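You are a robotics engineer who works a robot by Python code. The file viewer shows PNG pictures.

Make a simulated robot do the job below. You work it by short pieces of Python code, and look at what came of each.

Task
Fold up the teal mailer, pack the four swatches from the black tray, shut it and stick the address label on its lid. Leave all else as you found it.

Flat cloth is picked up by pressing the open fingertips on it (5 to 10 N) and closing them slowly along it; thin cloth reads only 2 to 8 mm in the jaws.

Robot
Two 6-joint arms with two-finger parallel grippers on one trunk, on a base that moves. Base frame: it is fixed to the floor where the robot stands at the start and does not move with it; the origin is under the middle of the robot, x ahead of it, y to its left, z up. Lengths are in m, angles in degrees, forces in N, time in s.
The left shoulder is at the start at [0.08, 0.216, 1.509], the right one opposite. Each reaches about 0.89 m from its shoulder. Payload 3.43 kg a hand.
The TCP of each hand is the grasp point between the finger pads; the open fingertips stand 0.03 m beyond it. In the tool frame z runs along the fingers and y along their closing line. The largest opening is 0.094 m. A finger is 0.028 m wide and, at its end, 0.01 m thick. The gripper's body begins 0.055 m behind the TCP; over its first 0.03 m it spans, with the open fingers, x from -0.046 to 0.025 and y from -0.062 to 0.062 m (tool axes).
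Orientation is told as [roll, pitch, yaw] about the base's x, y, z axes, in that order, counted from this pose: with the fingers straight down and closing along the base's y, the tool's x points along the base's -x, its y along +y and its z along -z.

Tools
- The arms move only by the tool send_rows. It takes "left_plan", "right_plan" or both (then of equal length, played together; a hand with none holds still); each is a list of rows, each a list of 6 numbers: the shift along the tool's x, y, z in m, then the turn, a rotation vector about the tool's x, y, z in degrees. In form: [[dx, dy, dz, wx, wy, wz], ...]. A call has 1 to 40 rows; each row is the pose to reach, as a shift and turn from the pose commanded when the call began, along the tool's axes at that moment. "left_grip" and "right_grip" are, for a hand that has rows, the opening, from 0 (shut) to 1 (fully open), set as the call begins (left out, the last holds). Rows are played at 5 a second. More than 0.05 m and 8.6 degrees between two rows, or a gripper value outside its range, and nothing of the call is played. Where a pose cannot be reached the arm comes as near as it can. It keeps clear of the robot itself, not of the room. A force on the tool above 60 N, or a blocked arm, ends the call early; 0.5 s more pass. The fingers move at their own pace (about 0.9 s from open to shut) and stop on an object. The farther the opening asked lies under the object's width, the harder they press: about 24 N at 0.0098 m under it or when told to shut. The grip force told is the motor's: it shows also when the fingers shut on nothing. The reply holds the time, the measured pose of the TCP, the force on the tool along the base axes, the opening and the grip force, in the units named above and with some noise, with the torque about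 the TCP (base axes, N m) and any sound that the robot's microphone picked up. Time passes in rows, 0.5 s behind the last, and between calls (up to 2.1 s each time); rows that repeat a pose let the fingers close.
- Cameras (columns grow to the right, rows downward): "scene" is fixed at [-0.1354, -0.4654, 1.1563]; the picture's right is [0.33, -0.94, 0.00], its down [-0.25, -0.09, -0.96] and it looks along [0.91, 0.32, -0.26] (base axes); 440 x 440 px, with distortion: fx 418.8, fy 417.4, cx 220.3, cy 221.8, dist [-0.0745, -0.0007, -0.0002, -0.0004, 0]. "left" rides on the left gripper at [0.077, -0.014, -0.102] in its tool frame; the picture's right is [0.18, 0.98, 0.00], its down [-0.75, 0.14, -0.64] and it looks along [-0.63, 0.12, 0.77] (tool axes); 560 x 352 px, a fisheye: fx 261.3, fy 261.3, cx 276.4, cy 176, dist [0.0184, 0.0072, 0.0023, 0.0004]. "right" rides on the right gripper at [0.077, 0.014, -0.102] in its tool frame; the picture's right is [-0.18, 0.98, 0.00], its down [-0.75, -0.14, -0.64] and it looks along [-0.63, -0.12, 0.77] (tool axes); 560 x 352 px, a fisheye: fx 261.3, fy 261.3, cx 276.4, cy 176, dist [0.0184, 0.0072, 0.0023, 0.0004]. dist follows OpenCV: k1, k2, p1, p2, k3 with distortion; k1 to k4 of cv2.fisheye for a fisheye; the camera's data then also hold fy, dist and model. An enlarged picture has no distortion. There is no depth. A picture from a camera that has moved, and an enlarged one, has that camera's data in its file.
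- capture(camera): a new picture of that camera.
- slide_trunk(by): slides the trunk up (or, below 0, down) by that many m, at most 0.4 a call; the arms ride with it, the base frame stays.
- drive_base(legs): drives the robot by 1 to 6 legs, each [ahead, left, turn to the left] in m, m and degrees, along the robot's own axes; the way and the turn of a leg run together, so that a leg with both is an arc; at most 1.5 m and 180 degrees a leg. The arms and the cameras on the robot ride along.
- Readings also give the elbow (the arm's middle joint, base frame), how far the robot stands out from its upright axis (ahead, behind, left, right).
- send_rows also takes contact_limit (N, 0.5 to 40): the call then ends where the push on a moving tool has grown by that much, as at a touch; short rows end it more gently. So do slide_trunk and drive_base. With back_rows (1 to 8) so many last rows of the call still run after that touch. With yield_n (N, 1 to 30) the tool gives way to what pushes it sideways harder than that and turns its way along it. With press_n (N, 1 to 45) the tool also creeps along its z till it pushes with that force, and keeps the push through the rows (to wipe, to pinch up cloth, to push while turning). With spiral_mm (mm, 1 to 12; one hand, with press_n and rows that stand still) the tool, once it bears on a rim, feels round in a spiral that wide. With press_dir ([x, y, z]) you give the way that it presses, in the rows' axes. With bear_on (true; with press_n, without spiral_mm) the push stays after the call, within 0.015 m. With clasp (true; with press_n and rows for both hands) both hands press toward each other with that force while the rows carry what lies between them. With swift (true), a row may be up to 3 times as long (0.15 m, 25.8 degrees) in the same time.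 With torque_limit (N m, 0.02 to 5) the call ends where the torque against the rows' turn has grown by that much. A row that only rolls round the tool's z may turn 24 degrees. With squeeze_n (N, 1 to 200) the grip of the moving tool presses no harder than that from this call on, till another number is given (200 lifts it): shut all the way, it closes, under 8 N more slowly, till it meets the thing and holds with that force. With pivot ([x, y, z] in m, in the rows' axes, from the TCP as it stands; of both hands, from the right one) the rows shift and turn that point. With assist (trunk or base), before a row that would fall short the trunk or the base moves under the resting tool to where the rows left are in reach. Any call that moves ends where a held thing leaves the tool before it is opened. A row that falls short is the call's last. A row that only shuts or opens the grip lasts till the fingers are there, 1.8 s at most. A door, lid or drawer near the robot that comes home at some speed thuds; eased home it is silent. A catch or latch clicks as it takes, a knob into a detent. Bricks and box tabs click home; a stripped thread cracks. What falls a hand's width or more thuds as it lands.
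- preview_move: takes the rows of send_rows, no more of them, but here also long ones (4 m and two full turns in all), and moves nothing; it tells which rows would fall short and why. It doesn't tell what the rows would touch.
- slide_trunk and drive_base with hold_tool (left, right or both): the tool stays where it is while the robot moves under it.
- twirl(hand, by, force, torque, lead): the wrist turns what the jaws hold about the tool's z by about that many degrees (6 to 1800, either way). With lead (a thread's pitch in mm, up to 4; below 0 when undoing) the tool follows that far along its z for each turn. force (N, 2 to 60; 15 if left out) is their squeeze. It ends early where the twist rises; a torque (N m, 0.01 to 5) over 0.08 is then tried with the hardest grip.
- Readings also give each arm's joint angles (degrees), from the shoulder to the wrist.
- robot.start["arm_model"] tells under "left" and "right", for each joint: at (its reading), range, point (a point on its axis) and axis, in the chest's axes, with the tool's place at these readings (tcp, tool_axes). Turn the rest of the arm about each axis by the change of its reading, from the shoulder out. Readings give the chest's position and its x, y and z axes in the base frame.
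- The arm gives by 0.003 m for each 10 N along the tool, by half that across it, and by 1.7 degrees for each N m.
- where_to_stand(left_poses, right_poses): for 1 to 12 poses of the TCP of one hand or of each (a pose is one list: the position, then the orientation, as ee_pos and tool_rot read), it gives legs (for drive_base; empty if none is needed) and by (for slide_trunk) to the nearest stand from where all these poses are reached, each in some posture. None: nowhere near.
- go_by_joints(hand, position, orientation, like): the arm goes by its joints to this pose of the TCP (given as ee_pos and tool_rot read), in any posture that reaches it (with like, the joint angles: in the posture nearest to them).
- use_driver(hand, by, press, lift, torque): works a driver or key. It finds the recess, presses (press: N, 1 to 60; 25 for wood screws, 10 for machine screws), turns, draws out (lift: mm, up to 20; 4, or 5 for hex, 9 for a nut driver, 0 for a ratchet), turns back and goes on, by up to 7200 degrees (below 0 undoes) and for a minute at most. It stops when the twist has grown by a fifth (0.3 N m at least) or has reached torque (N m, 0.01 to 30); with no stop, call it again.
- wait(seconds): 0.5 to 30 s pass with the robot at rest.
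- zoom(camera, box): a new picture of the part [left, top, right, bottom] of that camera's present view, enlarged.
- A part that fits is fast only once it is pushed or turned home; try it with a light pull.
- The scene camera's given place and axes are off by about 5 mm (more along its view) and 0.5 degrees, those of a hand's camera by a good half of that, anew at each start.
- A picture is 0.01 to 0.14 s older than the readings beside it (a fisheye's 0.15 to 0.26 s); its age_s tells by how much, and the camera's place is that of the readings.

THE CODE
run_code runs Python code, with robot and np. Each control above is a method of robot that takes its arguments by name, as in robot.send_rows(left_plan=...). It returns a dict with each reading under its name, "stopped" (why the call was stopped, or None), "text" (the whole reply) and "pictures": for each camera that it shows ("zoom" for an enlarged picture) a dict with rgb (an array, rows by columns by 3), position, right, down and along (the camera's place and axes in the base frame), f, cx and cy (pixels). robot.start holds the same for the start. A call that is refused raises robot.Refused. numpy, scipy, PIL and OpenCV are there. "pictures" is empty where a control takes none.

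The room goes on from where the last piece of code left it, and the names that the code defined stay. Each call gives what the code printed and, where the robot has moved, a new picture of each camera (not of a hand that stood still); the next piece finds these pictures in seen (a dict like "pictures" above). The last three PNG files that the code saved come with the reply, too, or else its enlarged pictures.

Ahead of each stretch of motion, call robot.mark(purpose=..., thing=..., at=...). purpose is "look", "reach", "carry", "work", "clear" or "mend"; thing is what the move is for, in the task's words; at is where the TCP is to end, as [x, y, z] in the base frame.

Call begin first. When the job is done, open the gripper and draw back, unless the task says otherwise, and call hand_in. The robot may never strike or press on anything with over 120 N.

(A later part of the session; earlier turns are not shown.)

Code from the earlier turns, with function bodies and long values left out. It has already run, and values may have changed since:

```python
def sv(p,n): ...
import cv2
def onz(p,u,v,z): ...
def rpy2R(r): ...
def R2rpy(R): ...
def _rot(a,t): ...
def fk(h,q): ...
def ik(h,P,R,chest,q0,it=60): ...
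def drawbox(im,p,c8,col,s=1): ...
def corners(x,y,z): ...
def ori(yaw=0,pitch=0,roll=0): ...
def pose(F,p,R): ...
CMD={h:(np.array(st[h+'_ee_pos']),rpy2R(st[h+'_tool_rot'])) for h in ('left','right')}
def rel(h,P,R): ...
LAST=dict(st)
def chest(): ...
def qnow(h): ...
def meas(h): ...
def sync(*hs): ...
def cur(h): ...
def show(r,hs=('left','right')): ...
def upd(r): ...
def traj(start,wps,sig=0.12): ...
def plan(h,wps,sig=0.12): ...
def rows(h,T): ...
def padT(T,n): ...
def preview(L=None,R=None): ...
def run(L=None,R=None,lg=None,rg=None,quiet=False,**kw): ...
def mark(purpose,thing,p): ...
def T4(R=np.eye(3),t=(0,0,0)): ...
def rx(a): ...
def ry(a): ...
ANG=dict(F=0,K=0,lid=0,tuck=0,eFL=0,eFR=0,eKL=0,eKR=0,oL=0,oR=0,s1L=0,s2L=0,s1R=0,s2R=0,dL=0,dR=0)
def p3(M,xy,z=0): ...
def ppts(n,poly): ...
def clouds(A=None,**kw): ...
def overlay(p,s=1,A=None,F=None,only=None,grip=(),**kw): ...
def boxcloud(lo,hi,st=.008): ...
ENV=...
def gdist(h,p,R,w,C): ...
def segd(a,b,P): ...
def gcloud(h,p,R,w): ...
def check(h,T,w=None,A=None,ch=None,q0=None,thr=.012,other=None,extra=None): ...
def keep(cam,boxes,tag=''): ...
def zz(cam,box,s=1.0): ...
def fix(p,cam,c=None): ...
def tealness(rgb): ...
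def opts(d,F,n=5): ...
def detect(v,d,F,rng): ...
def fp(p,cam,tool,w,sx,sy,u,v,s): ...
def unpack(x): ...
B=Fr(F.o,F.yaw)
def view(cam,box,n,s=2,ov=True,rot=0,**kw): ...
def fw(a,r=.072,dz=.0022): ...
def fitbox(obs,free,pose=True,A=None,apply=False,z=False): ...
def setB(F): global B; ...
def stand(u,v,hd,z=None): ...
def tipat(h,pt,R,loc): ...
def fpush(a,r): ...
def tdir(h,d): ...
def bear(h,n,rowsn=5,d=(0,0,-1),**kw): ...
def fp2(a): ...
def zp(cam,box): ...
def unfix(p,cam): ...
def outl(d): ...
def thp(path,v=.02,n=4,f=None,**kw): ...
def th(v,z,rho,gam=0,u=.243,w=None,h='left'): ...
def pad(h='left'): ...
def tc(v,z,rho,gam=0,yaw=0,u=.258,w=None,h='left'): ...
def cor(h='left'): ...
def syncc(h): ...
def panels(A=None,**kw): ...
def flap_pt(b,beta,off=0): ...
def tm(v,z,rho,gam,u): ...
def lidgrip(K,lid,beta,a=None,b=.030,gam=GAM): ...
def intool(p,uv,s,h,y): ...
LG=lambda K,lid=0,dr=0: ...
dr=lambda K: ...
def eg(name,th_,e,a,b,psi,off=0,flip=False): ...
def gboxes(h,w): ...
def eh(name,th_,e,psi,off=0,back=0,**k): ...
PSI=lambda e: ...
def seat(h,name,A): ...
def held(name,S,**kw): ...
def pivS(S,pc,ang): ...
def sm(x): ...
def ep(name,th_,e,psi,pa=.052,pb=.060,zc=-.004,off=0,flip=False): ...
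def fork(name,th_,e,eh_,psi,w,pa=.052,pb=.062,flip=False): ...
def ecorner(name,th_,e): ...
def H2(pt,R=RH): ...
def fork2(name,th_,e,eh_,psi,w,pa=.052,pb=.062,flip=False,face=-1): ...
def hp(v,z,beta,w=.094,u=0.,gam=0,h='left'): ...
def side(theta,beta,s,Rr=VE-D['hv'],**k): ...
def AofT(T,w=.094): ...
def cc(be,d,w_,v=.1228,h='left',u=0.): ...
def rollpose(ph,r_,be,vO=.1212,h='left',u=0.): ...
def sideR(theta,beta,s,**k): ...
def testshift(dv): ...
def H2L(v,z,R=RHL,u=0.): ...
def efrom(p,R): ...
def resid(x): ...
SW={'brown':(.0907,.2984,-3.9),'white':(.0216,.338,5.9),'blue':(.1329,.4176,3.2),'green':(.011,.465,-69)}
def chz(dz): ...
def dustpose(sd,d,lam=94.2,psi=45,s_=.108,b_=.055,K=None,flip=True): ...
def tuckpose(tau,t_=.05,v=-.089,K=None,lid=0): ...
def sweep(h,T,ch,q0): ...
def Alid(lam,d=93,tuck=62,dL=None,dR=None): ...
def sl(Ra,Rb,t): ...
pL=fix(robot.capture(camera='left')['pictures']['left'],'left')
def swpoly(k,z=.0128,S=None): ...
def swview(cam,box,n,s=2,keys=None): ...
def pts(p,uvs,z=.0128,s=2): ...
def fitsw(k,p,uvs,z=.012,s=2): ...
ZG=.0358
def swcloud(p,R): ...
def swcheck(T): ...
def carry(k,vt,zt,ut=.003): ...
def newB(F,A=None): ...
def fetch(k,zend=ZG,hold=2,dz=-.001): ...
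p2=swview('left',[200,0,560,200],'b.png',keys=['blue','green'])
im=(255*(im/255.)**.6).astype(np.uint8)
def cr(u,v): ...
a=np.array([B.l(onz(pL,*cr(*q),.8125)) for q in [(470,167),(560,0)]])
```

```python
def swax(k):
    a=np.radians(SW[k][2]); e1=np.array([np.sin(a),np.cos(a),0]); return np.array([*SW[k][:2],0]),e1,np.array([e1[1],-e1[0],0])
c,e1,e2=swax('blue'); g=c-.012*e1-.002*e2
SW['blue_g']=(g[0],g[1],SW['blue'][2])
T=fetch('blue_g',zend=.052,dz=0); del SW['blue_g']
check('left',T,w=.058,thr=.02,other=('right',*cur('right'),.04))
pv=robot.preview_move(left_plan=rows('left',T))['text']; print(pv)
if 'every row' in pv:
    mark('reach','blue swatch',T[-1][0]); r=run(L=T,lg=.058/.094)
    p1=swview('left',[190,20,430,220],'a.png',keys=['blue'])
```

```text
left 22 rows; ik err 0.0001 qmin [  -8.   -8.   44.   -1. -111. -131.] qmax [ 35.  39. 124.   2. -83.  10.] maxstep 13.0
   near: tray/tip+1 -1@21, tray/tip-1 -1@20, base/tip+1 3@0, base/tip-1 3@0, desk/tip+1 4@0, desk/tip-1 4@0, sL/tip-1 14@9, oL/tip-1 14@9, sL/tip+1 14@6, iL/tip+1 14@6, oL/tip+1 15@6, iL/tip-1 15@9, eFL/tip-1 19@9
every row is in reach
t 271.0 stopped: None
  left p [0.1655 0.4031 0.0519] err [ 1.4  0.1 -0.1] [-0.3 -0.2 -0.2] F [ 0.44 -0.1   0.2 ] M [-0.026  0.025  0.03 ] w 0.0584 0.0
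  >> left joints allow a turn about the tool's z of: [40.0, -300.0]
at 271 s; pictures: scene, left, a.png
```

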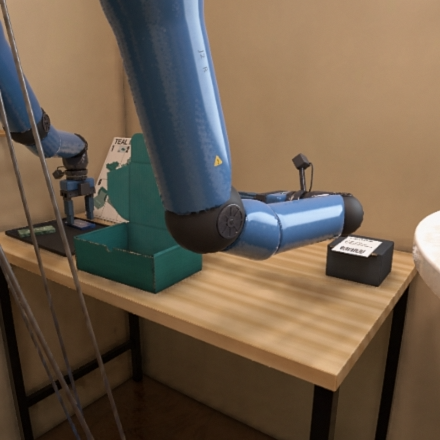

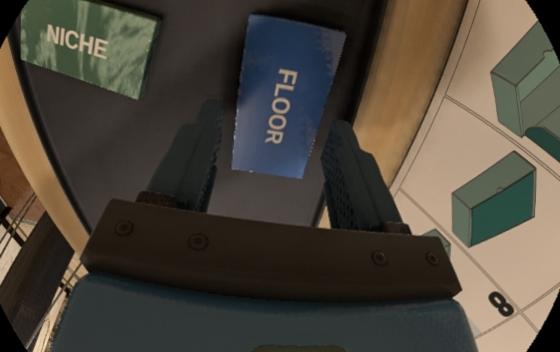

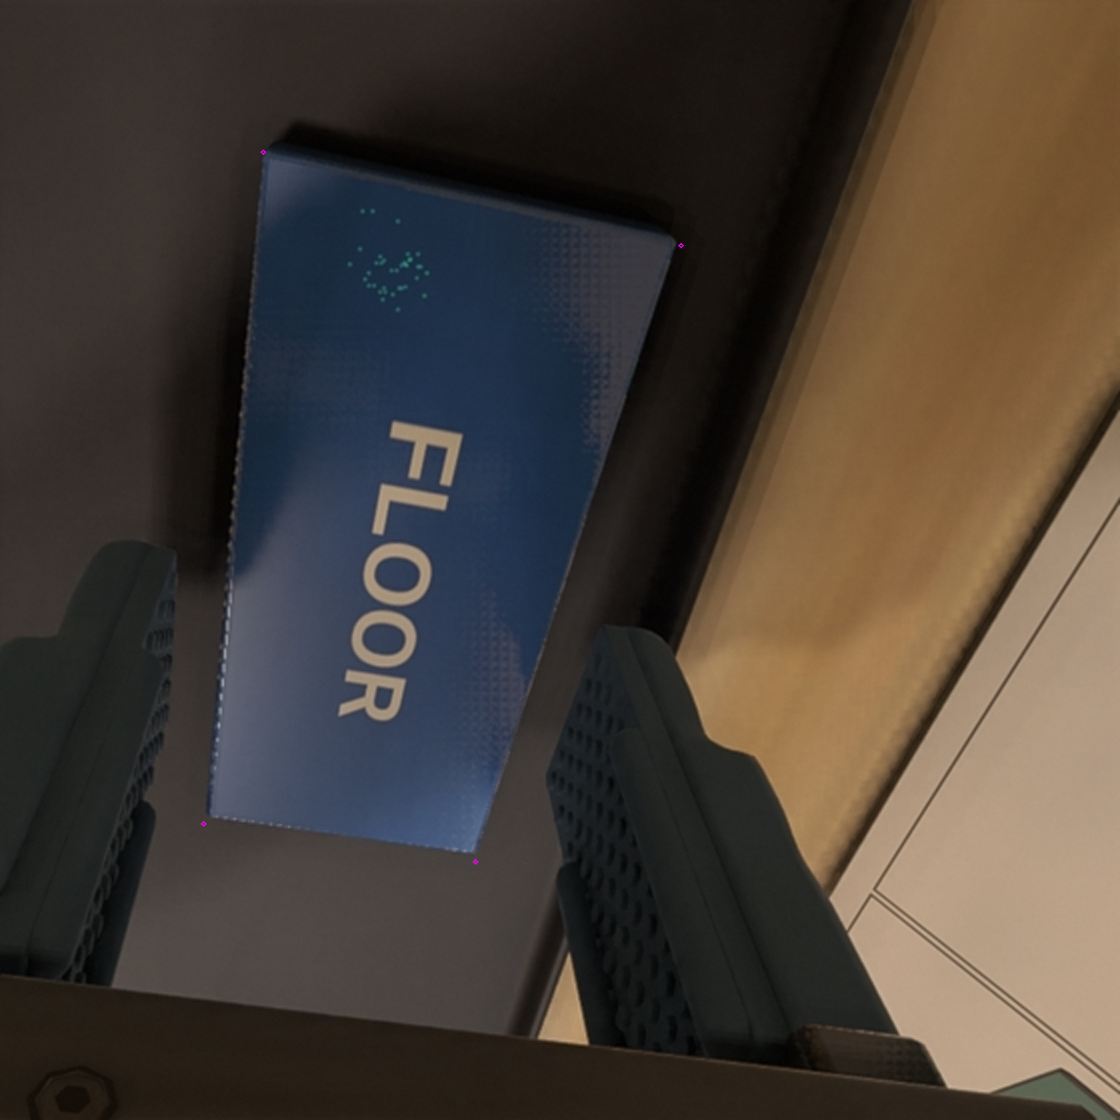

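```python
P,Rm=meas('left')
def tl(Pb): return (B.w(Pb)-P)@Rm*1000
print('blue',tl(pts(p1,[(266,155),(677,243),(474,853),(210,817)],.0118)).round(1))
print('rim outer',tl(pts(p1,[(910,10),(686,630),(540,1035)],.0125)).round(1))
print('rim foot',tl(pts(p1,[(830,60),(645,590),(510,1030)],.005)).round(1))
print('far tip',tl(pts(p1,[(603,627),(655,633),(549,775)],B.l(P)[2]-.029)).round(1),'near tip',tl(pts(p1,[(175,553)],B.l(P)[2]-.029)).round(1))
p2=swview('left',[0,0,200,140],'b.png',keys=['green'])
im=cv2.resize(p1['rgb'],None,fx=2,fy=2,interpolation=cv2.INTER_CUBIC); sv((255*(im/255.)**.5).astype(np.uint8),'a.png')
```

```text
blue [[ 61.5 -24.4  39.7]
 [ 62.   25.   39.9]
 [-36.9  25.1  40.4]
 [-37.3 -23.4  40.2]]
rim outer [[ 86.7  40.9  39.1]
 [ 13.8  45.7  39.5]
 [-85.   52.2  40. ]]
rim foot [[ 81.6  37.3  46.6]
 [ 15.8  39.9  47. ]
 [-93.4  48.6  47.6]]
far tip [[16.9 29.4 29. ]
 [17.3 37.  29. ]
 [-9.5 29.6 29.1]] near tip [[ 16.7 -30.6  28.8]]
at 271 s; pictures: b.png, a.png
```

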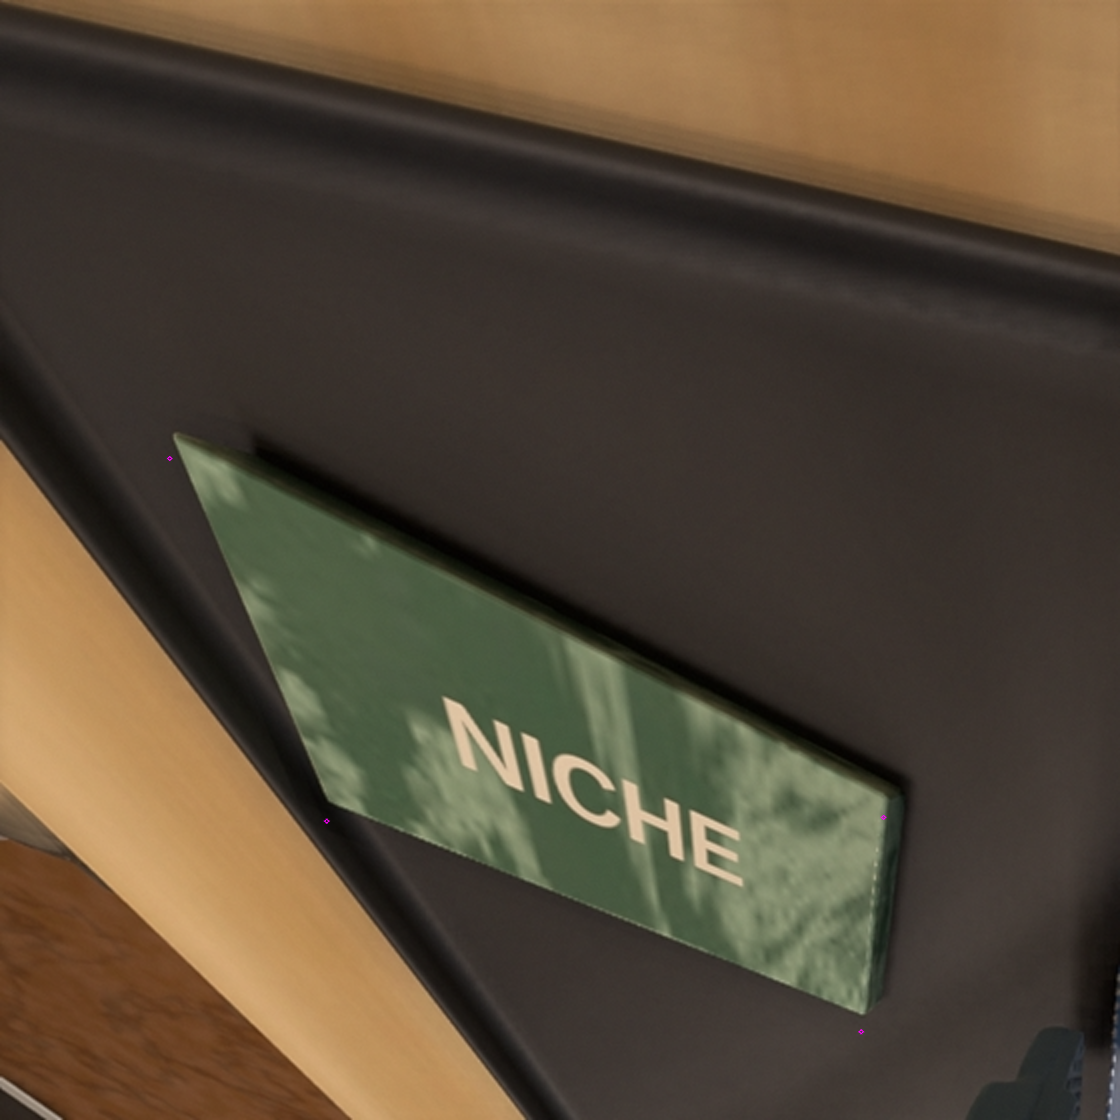

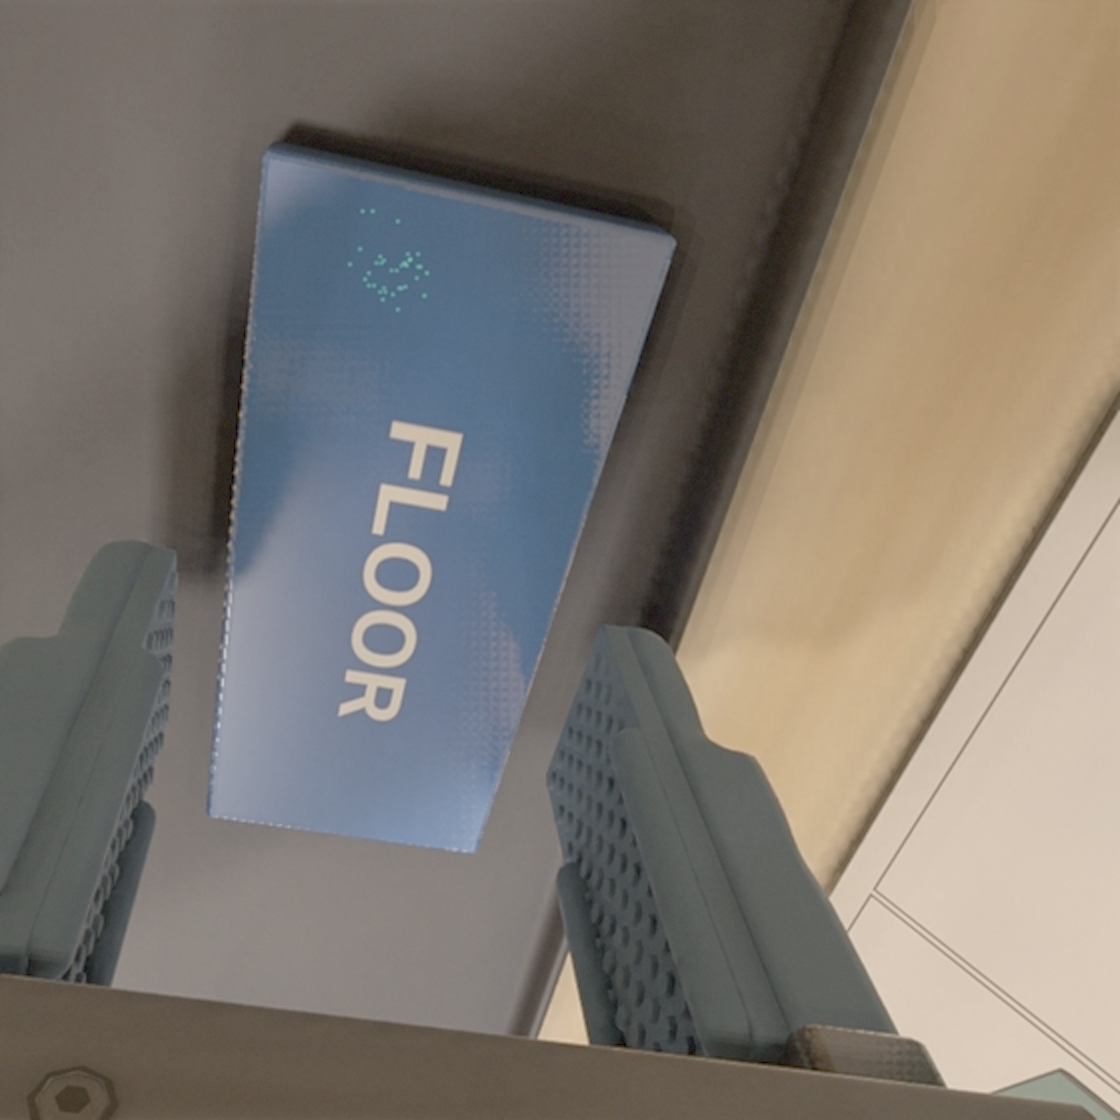

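```python
fitsw('green',p2,[(176,436),(889,797),(864,1013),(331,803)],z=.012)
p0,R0_=cur('left'); g=p0-.001*e2; g[2]=ZG
T=plan('left',[(g+[0,0,.009],None,.05),(g,None,.035)]); r=run(L=T)
if abs(LAST['left_force'][2])<2.5:
    r=run(L=[cur('left')],lg=.036/.094)
    def swcloud(p,R,off=.012): return boxcloud([-.05+off,-.025,.023],[.05+off,.025,.032],.006)@R.T+p
    def carry(k,vt,zt,ut=.003,du=0):
        p0,R0_=cur('left'); yaw0=-90-SW[k][2]; u0,v0=p0[:2]
        return plan('left',[((u0-.001,v0,.06),None,.08),((u0*.5,.2+(v0-.2)*.6,.108),ori(yaw0*.8,2,0),.24),((-.008+du,.20,.128),ori(yaw0*.5,5,0),.24),
        ((-.004+du,.10,.13),ori(yaw0*.22,6,0),.22),((ut,vt*.6+.01 if vt<0 else vt+.012,.124),ori(yaw0*.05,6,0),.22),((ut,vt,.09),ori(0,2,0),.16),((ut,vt,zt+.014),ori(0,0,0),.13),((ut,vt,zt),ori(0,0,0),.04)],sig=.14)
    T=carry('blue',-.037,.0425,ut=.015,du=.006); check('left',T,w=.05,thr=.016); swcheck(T)
```

```text
green [  0.0462   0.4634 -66.8147] [-0.4  0.7  0.4  0.4  0.5 -1.  -0.5 -0.1]
t 272.3 stopped: None
  left p [0.1642 0.404  0.0357] err [ 1.1  0.9 -0.1] [-0.3 -0.3 -0.2] F [-0.71 -0.48 -0.1 ] M [ 0.024 -0.015  0.   ] w 0.0584 0.1
  >> left joints allow a turn about the tool's z of: [40.0, -300.0]
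t 273.0 stopped: None
  left p [0.1637 0.4029 0.0351] err [ 0.6 -0.1 -0.7] [-0.2 -0.3 -0.2] F [ 0.65 -0.15  0.7 ] M [ 0.087 -0.02  -0.03 ] w 0.0495 24.2
  >> left joints allow a turn about the tool's z of: [40.0, -300.0]
left 21 rows; ik err 0.0001 qmin [ -20.   -7.   40.   -2. -112. -131.] qmax [ 35.  40. 123.   2. -80.  21.] maxstep 16.0
   near: tray/tip+1 -3@1, tray/tip-1 -2@0, desk/tip-1 10@0, desk/tip+1 10@0, tray/fin-1 10@0, tray/fin+1 10@0, base/tip+1 11@20, base/tip-1 11@20
   swatch near {'eFL': (16, 12), 'oL': (12, 11), 'sL': (12, 11), 'iL': (12, 12)}
at 273 s; pictures: scene, left
```

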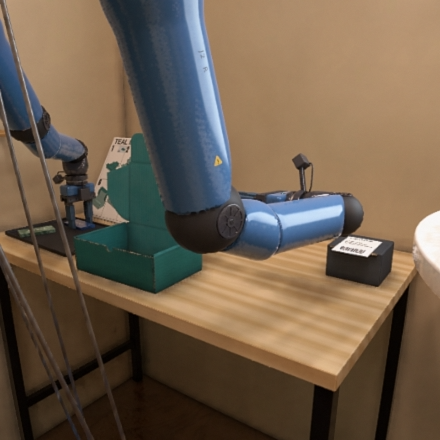

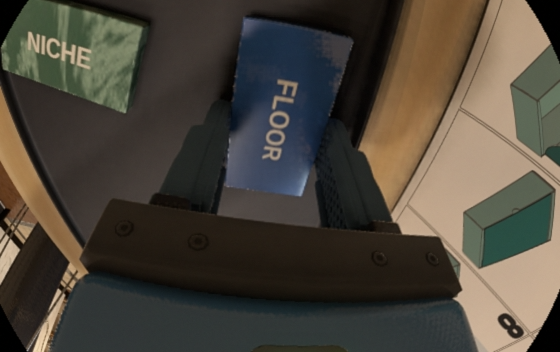

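```python
mark('carry','blue swatch',T[-1][0]); r=run(L=T)
T=fetch('green',dz=-.0005); check('left',T,w=.062,thr=.02,other=('right',*cur('right'),.04))
pv=robot.preview_move(left_plan=rows('left',T))['text']; print(pv)
```

```text
t 277.6 stopped: None
  left p [ 0.0134 -0.0361  0.046 ] err [-1.6  0.9  3.5] [-0.1 -0.1 -0.3] F [-0.32  0.03  3.3 ] M [ 0.132 -0.123  0.01 ] w 0.0495 24.0
  >> left joints allow a turn about the tool's z of: [190.0, -150.0]
left 21 rows; ik err 0.0000 qmin [ -19.   -8.   61.   -1. -111.  -69.] qmax [ 48.  28. 124.   2. -88.  21.] maxstep 12.0
   near: tray/tip-1 -3@19, tray/tip+1 -3@18, desk/tip+1 6@20, desk/tip-1 6@20, tray/fin+1 7@20, tray/fin-1 7@20, base/tip+1 10@0, base/tip-1 10@0, sL/tip-1 16@8, iL/tip-1 16@8, sL/tip+1 17@7, oL/tip+1 17@7, oL/tip-1 18@8, iL/tip+1 20@7
every row is in reach
at 278 s; pictures: scene, left
```

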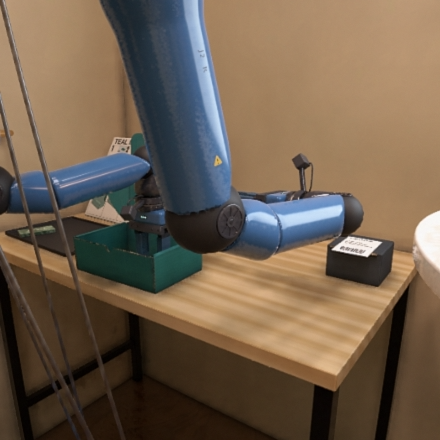

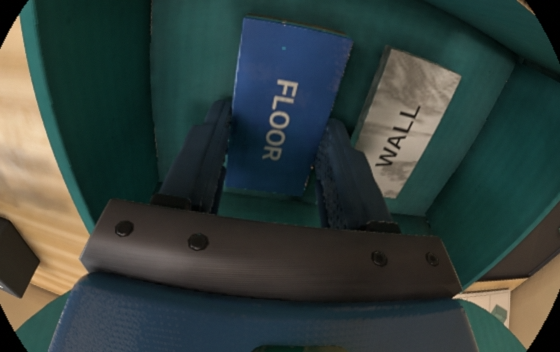

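```python
T=fetch('green',dz=.002)
mark('reach','green swatch',T[-1][0]); r=run(L=T,lg=.062/.094)
p1=swview('left',[130,0,430,240],'a.png',keys=['green'])
```

```text
t 282.1 stopped: None
  left p [0.0476 0.465  0.0351] err [ 1.5  1.6 -0.7] [-0.3 -0.1 -0. ] F [0.23 0.77 0.8 ] M [ 0.026 -0.025 -0.02 ] w 0.0623 0.0
  >> left joints allow a turn about the tool's z of: [100.0, -240.0]
at 282 s; pictures: scene, left, a.png
```

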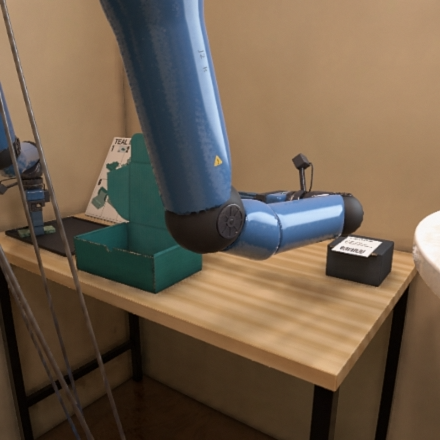

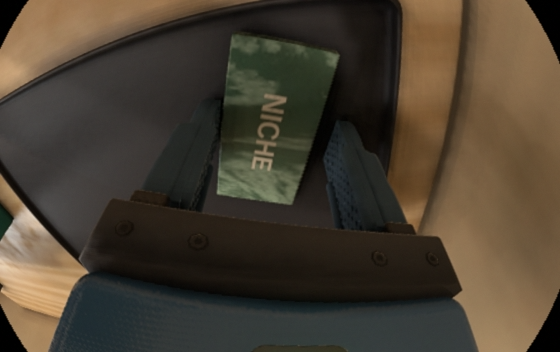

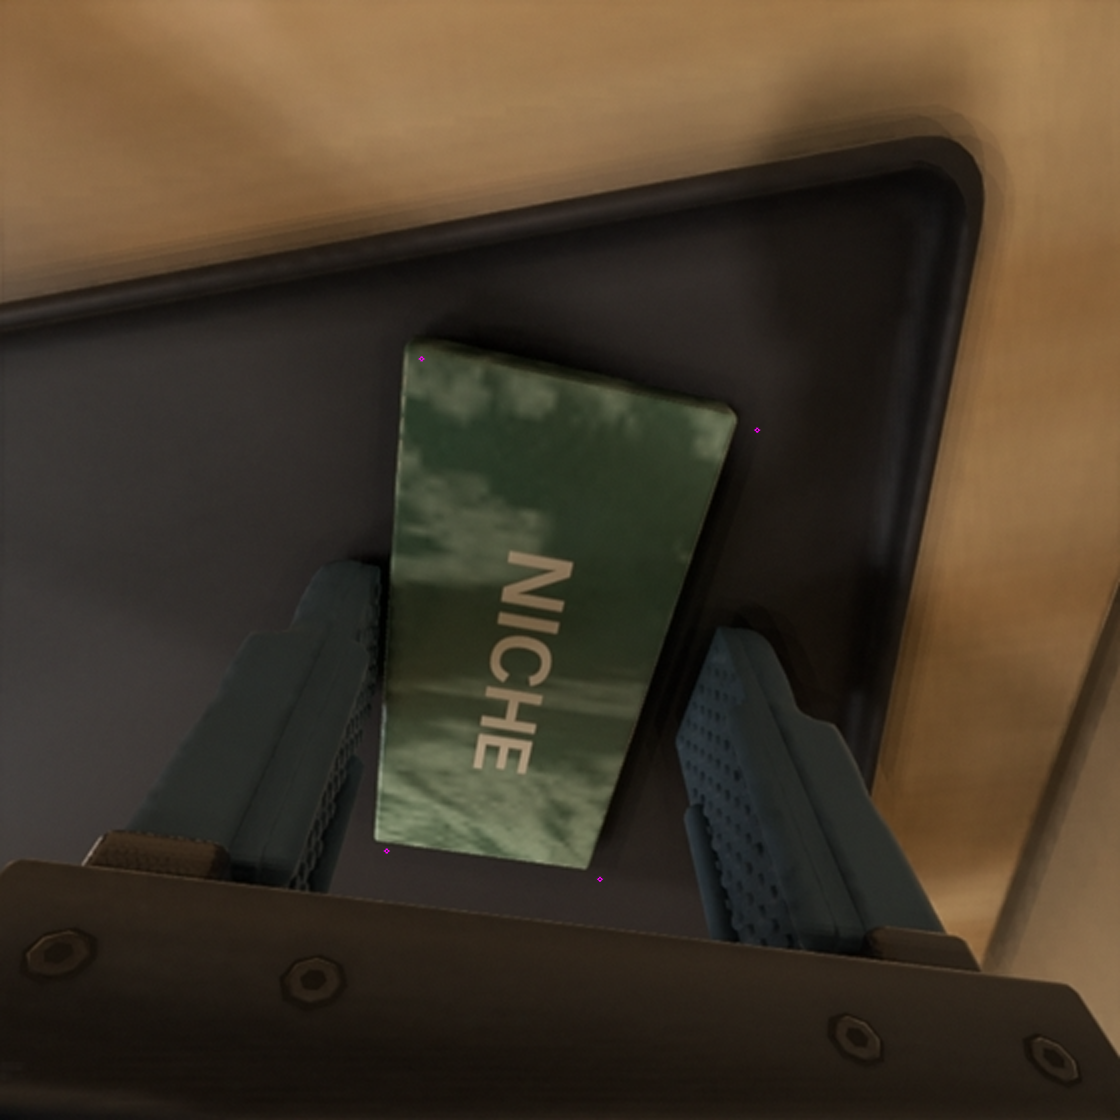

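```python
r=run(L=[cur('left')],lg=.036/.094)
if .046<LAST['left_gripper_width']<.052:
    def swcloud(p,R,off=.003): return boxcloud([-.05+off,-.025,.023],[.05+off,.025,.032],.006)@R.T+p
    T=carry('green',.0375,.044,ut=.006); check('left',T,w=.05,thr=.012); swcheck(T)
    pv=robot.preview_move(left_plan=rows('left',T))['text']; print(pv)
    if 'every row' in pv:
        mark('carry','green swatch',T[-1][0]); r=run(L=T)
```

```text
t 282.8 stopped: None
  left p [0.0478 0.4651 0.0347] err [ 1.6  1.7 -1.1] [-0.2 -0.  -0. ] F [-0.23 -0.77 -0.4 ] M [0.019 0.005 0.03 ] w 0.0496 24.2
  >> left joints allow a turn about the tool's z of: [100.0, -240.0]
left 18 rows; ik err 0.0001 qmin [  -8.   -8.   62.   -1. -112.  -69.] qmax [ 48.  27. 124.   2. -90.  10.] maxstep 11.0
   near: tray/tip-1 -3@1, tray/tip+1 -1@0, desk/tip-1 10@0, desk/tip+1 10@0, tray/fin-1 10@0, tray/fin+1 10@0
   swatch near {'eFL': (16, 10), 'oL': (12, 10), 'sL': (12, 10), 'iL': (12, 10)}
every row is in reach
t 286.7 stopped: None
  left p [0.0045 0.038  0.0444] err [-1.5  0.5  0.4] [-0.4  0.2 -0.4] F [-0.05 -0.22 -2.  ] M [0.007 0.012 0.   ] w 0.0496 24.4
  >> left joints allow a turn about the tool's z of: [180.0, -160.0]
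at 287 s; pictures: scene, left
```

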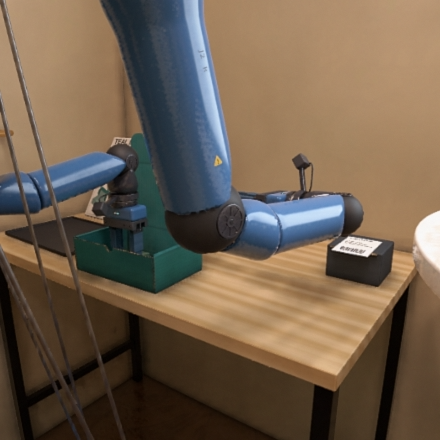

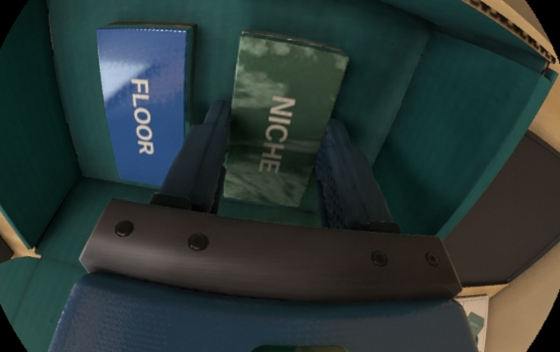

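```python
p0,R0_=cur('left'); print(cur('right')[0])
mark('carry','green swatch',p0-[0,0,.0012]); r=run(L=[(p0-[0,0,.0012],R0_)]*2,lg=.060/.094)
mark('clear','swatches',p0+[0,0,.10]); r=upd(robot.slide_trunk(by=.10)); 
for h in CMD: CMD[h]=(CMD[h][0]+[0,0,.10],CMD[h][1])
show(r)
```

```text
[ 0.06675165 -0.23855559  0.18      ]
t 287.5 stopped: None
  left p [0.0057 0.0381 0.0437] err [-0.3  0.6  0.9] [-0.4  0.2 -0.4] F [-0.46 -0.21 -0.5 ] M [-0.01  -0.002  0.   ] w 0.0605 0.0
  >> left joints allow a turn about the tool's z of: [180.0, -160.0]
t 289.3 stopped: None
  left p [0.0056 0.0382 0.1442] err [-0.4  0.7  1.4] [-0.4  0.2 -0.4] F [-0.29  0.34 -0.4 ] M [ 0.022 -0.005  0.03 ] w 0.0605 0.2
  right p [ 0.0667 -0.2385  0.2804] err [-0.1  0.1  0.4] [-0.3  0.   0.4] F [0.11 1.26 0.1 ] M [ 0.007 -0.029  0.02 ] w 0.0405 0.1
at 289 s; pictures: scene, right, left
```

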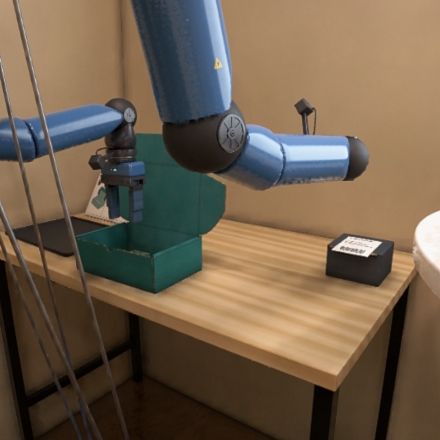

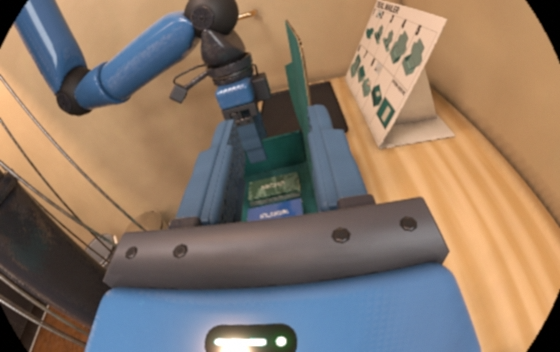

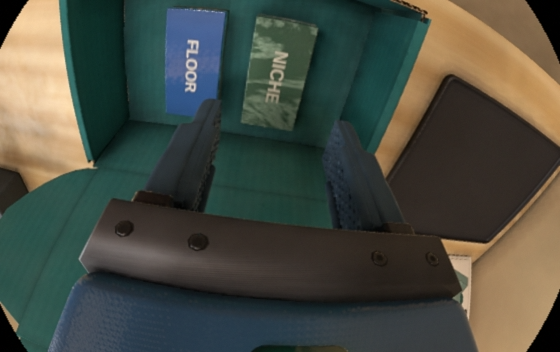

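```python
q1=view('right',[200,0,400,220],'a.png'); q2=view('scene',[60,120,240,300],'b.png'); q3=view('left',[0,0,460,300],'c.png')
```

```text
at 289 s; pictures: a.png, b.png, c.png
```

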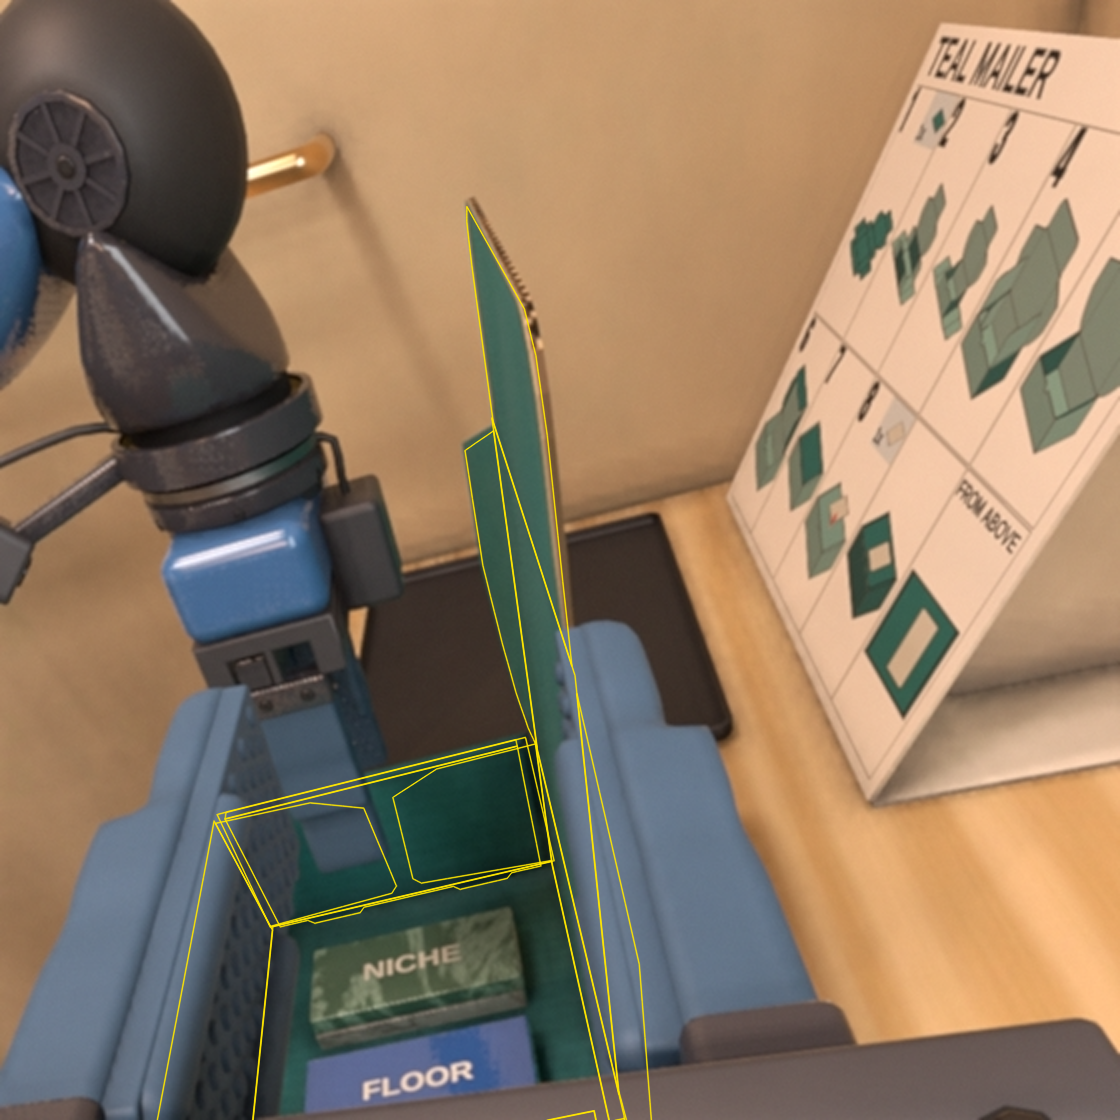

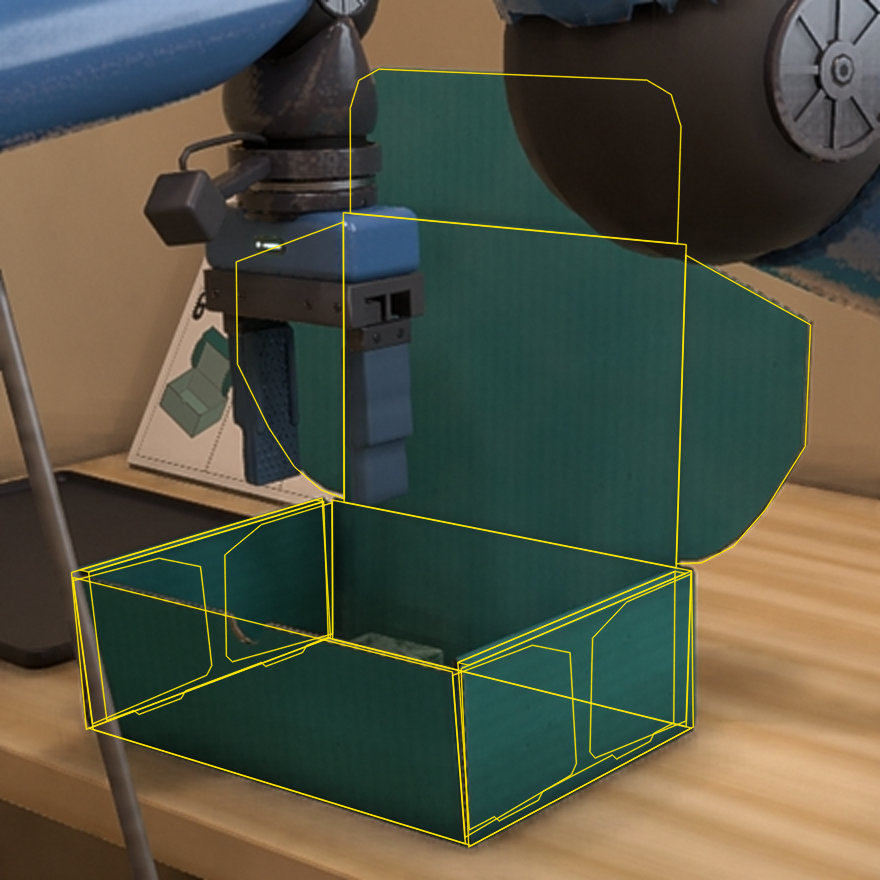

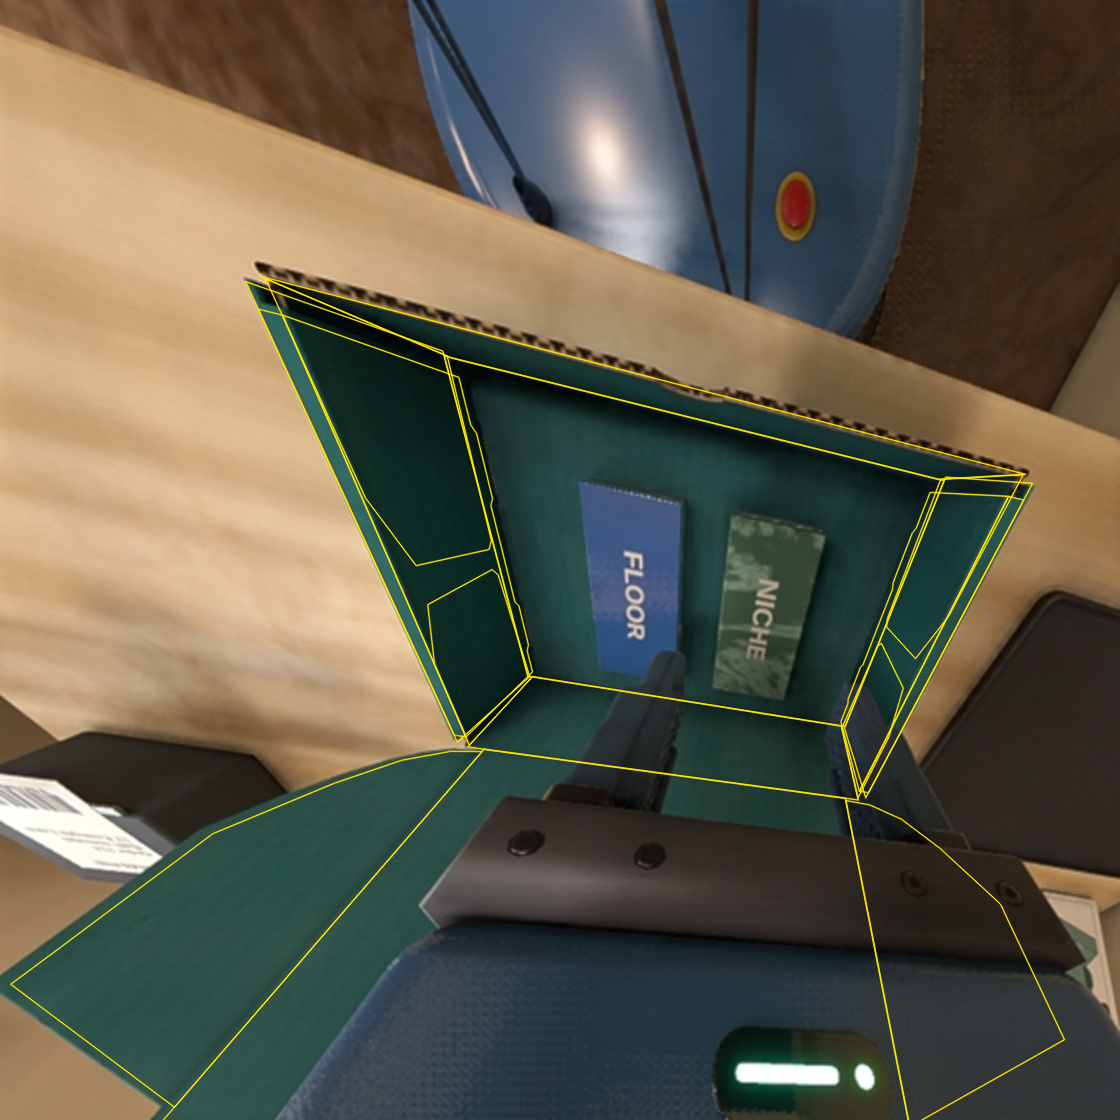

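```python
ANG['F']=86.3
TK=dict(t_=.057,v=-.091)
pt,Rt=tuckpose(0,**TK); pt=pt+[.0007,0,0]
TR=plan('right',[((pt[0]-.008,-.195,pt[2]),Rt,.12),((pt[0],-.15,pt[2]),Rt,.12),(pt,Rt,.08)])
DP=dict(psi=33,s_=.096,b_=.060,flip=False)
pd,Rd=dustpose('L',ANG['dL'],**DP); so=pd+[-.010,.062,.012]; print(pd,so)
p0,R0_=cur('left')
TL=plan('left',[((-.002,.11,.165),sl(R0_,Rd,.35),.16,38),((.015,.205,.18),sl(R0_,Rd,.75),.16,38),(so,Rd,.12,38)])
qL=check('left',TL,w=.04,thr=.03); qR=check('right',TR,w=.026,thr=.02)
taus=np.r_[np.linspace(0,112,15)]
T=[tuckpose(t,**TK) for t in taus]
check('right',T,w=.0067,A=lambda i:dict(ANG,tuck=taus[i]),q0=qR,other=('left',so,Rd,.04))
print(robot.preview_move(left_plan=rows('left',padT(TL,len(TL))),right_plan=rows('right',padT(TR,len(TL))))['text'])
```

```text
[0.08227114 0.16799245 0.17471554] [0.07227114 0.22999245 0.18671554]
left 14 rows; ik err 0.0000 qmin [  -6.   -9.   82.    1. -113. -105.] qmax [ 35.  16. 113.  30. -99.   7.] maxstep 11.0
   near: dL/tip+1 24@11
right 10 rows; ik err 0.0001 qmin [  -8.    8.   74.   89. -102.   91.] qmax [ 12.  13.  79.  90. -84.  91.] maxstep 3.0
   near: tuck/tip-1 12@9, tuck/fin-1 12@9, tuck/tip+1 14@6, tuck/fin+1 14@7
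right 15 rows; ik err 0.0000 qmin [ -9.   4.  69.  90. -84. -33.] qmax [ -8.  12.  80.  92. -83.  91.] maxstep 10.0
   near: dR/boss 2@14, tuck/tip+1 3@8, tuck/fin+1 3@8, tuck/fin-1 3@9, tuck/tip-1 3@11, dR/body2 11@14, dR/body 11@14
every row is in reach
at 289 s; pictures: scene
```

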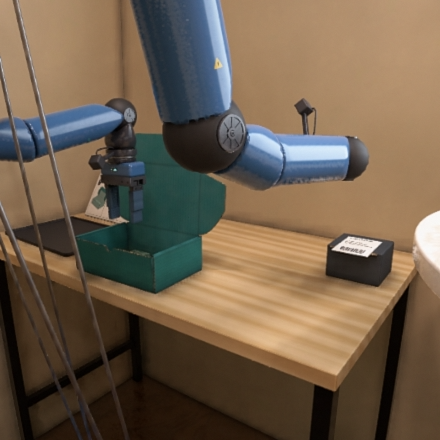

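```python
mark('reach','tuck flap of the mailer',pt); r=run(L=TL,R=TR,lg=.036/.094,rg=.026/.094)
q1=view('right',[180,0,400,220],'a.png',grip=('right',)); q3=view('left',[130,0,430,240],'c.png')
```

```text
t 292.5 stopped: None
  left p [0.0723 0.2301 0.1875] err [0.  0.1 0.8] [-0.  -0.  -0.2] F [ 0.23  0.77 -0.2 ] M [ 0.019  0.005 -0.04 ] w 0.0364 0.1
  right p [ 0.0997 -0.09    0.2868] err [-0.9  1.  -0.7] [-0.2  0.1  0.1] F [-0.21  1.29 -1.  ] M [0.005 0.022 0.   ] w 0.0262 0.2
  >> left joints allow a turn about the tool's z of: [60.0, -270.0]
  >> right joints allow a turn about the tool's z of: [80.0, -260.0]
at 292 s; pictures: scene, right, left, a.png, c.png
```

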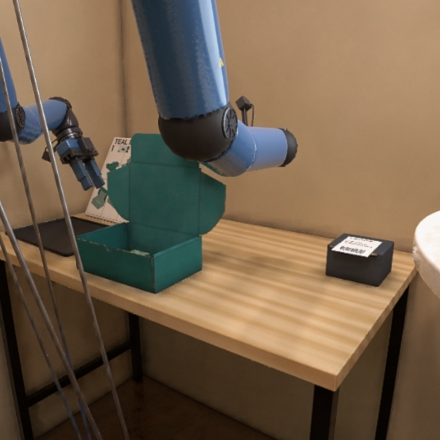

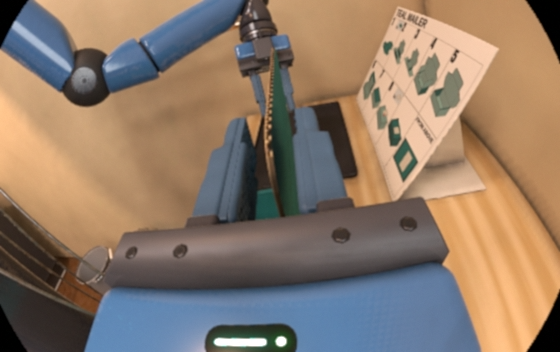

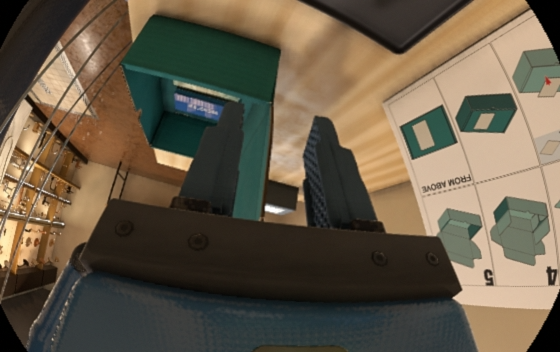

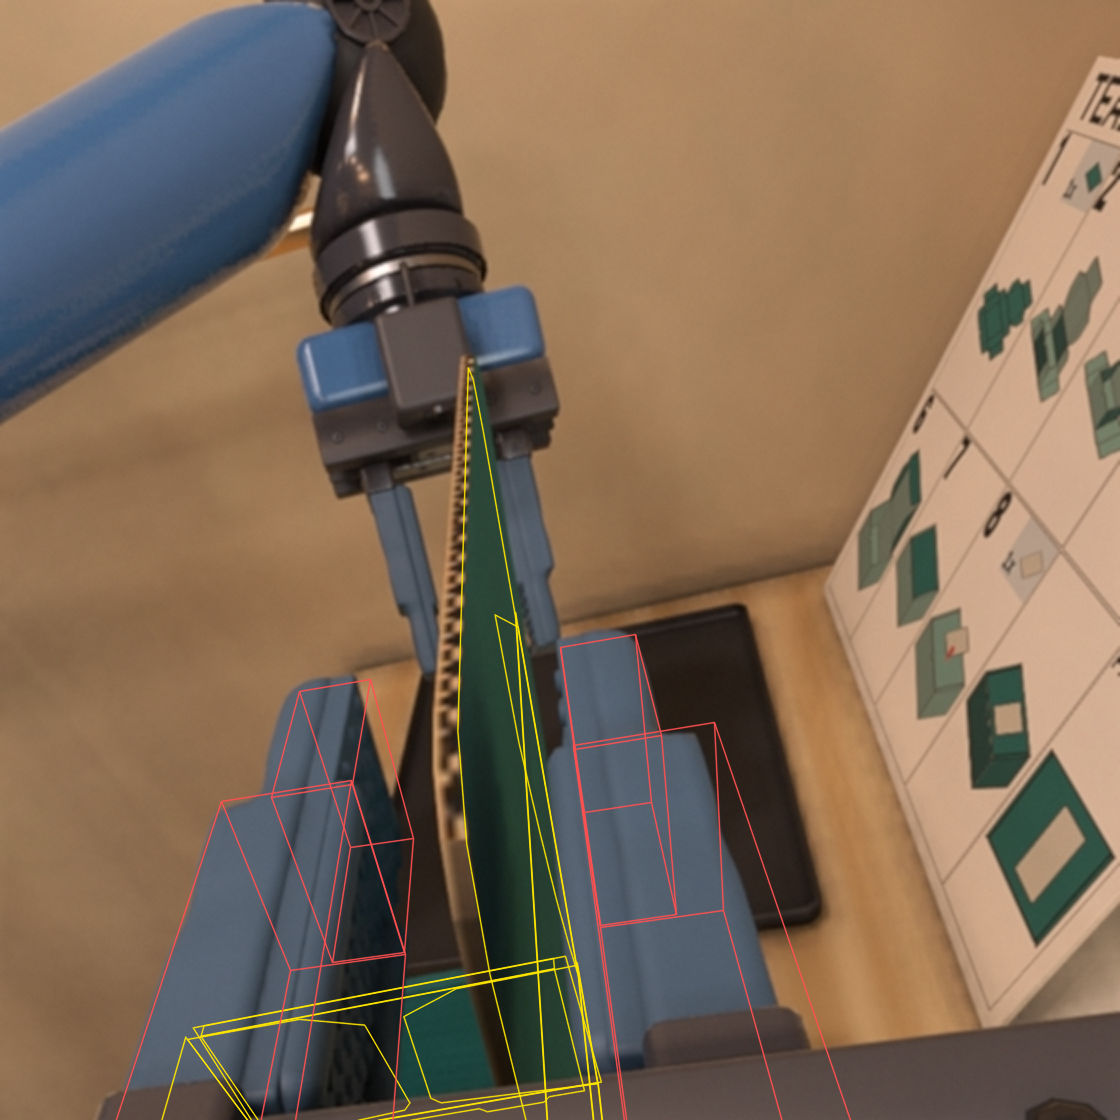

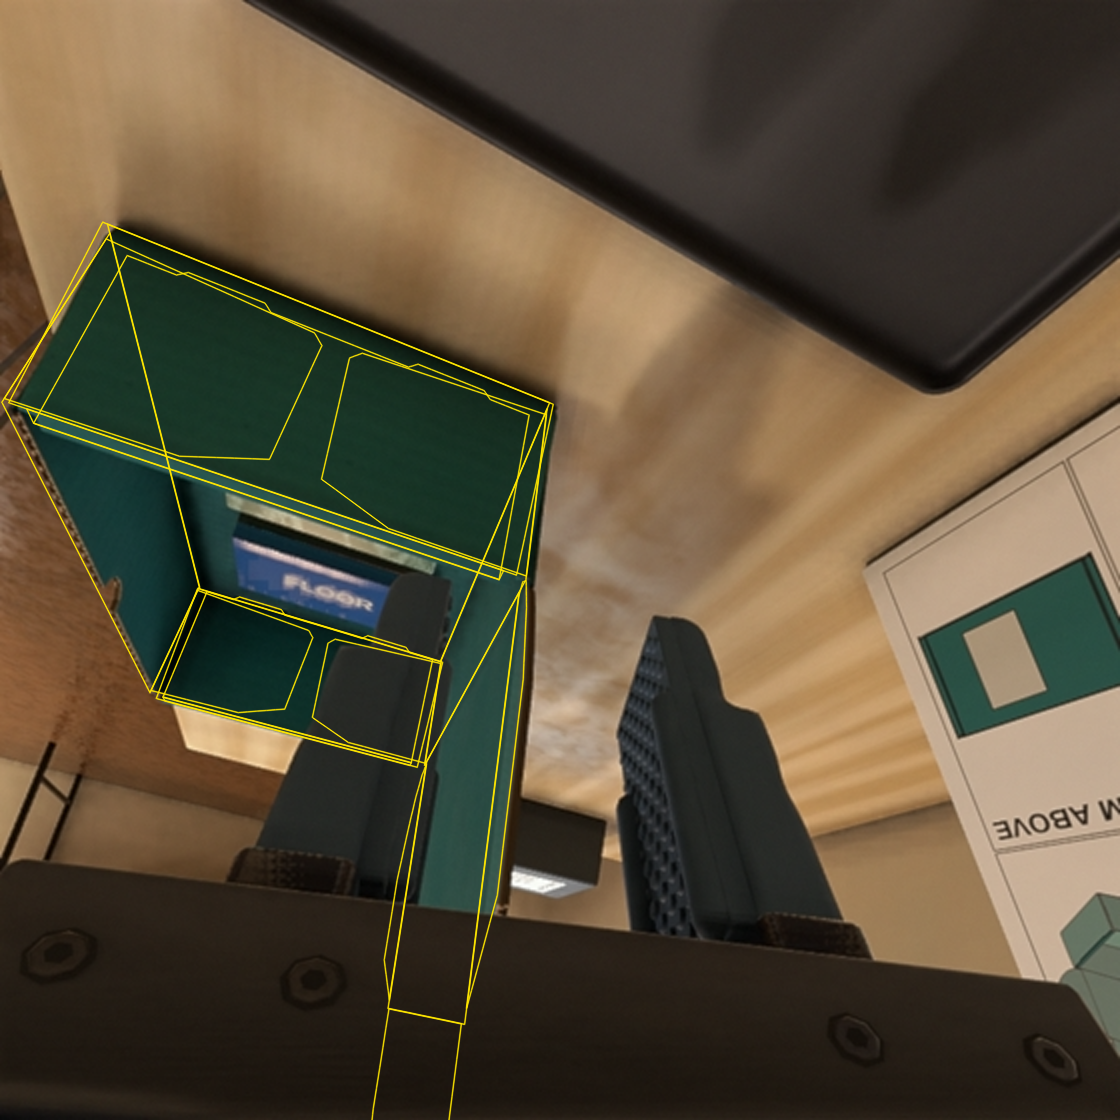

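```python
c1=view('left',[385,60,545,200],'a.png',ov=False); c2=view('right',[355,90,435,200],'b.png',ov=False)
```

```text
at 292 s; pictures: a.png, b.png
```

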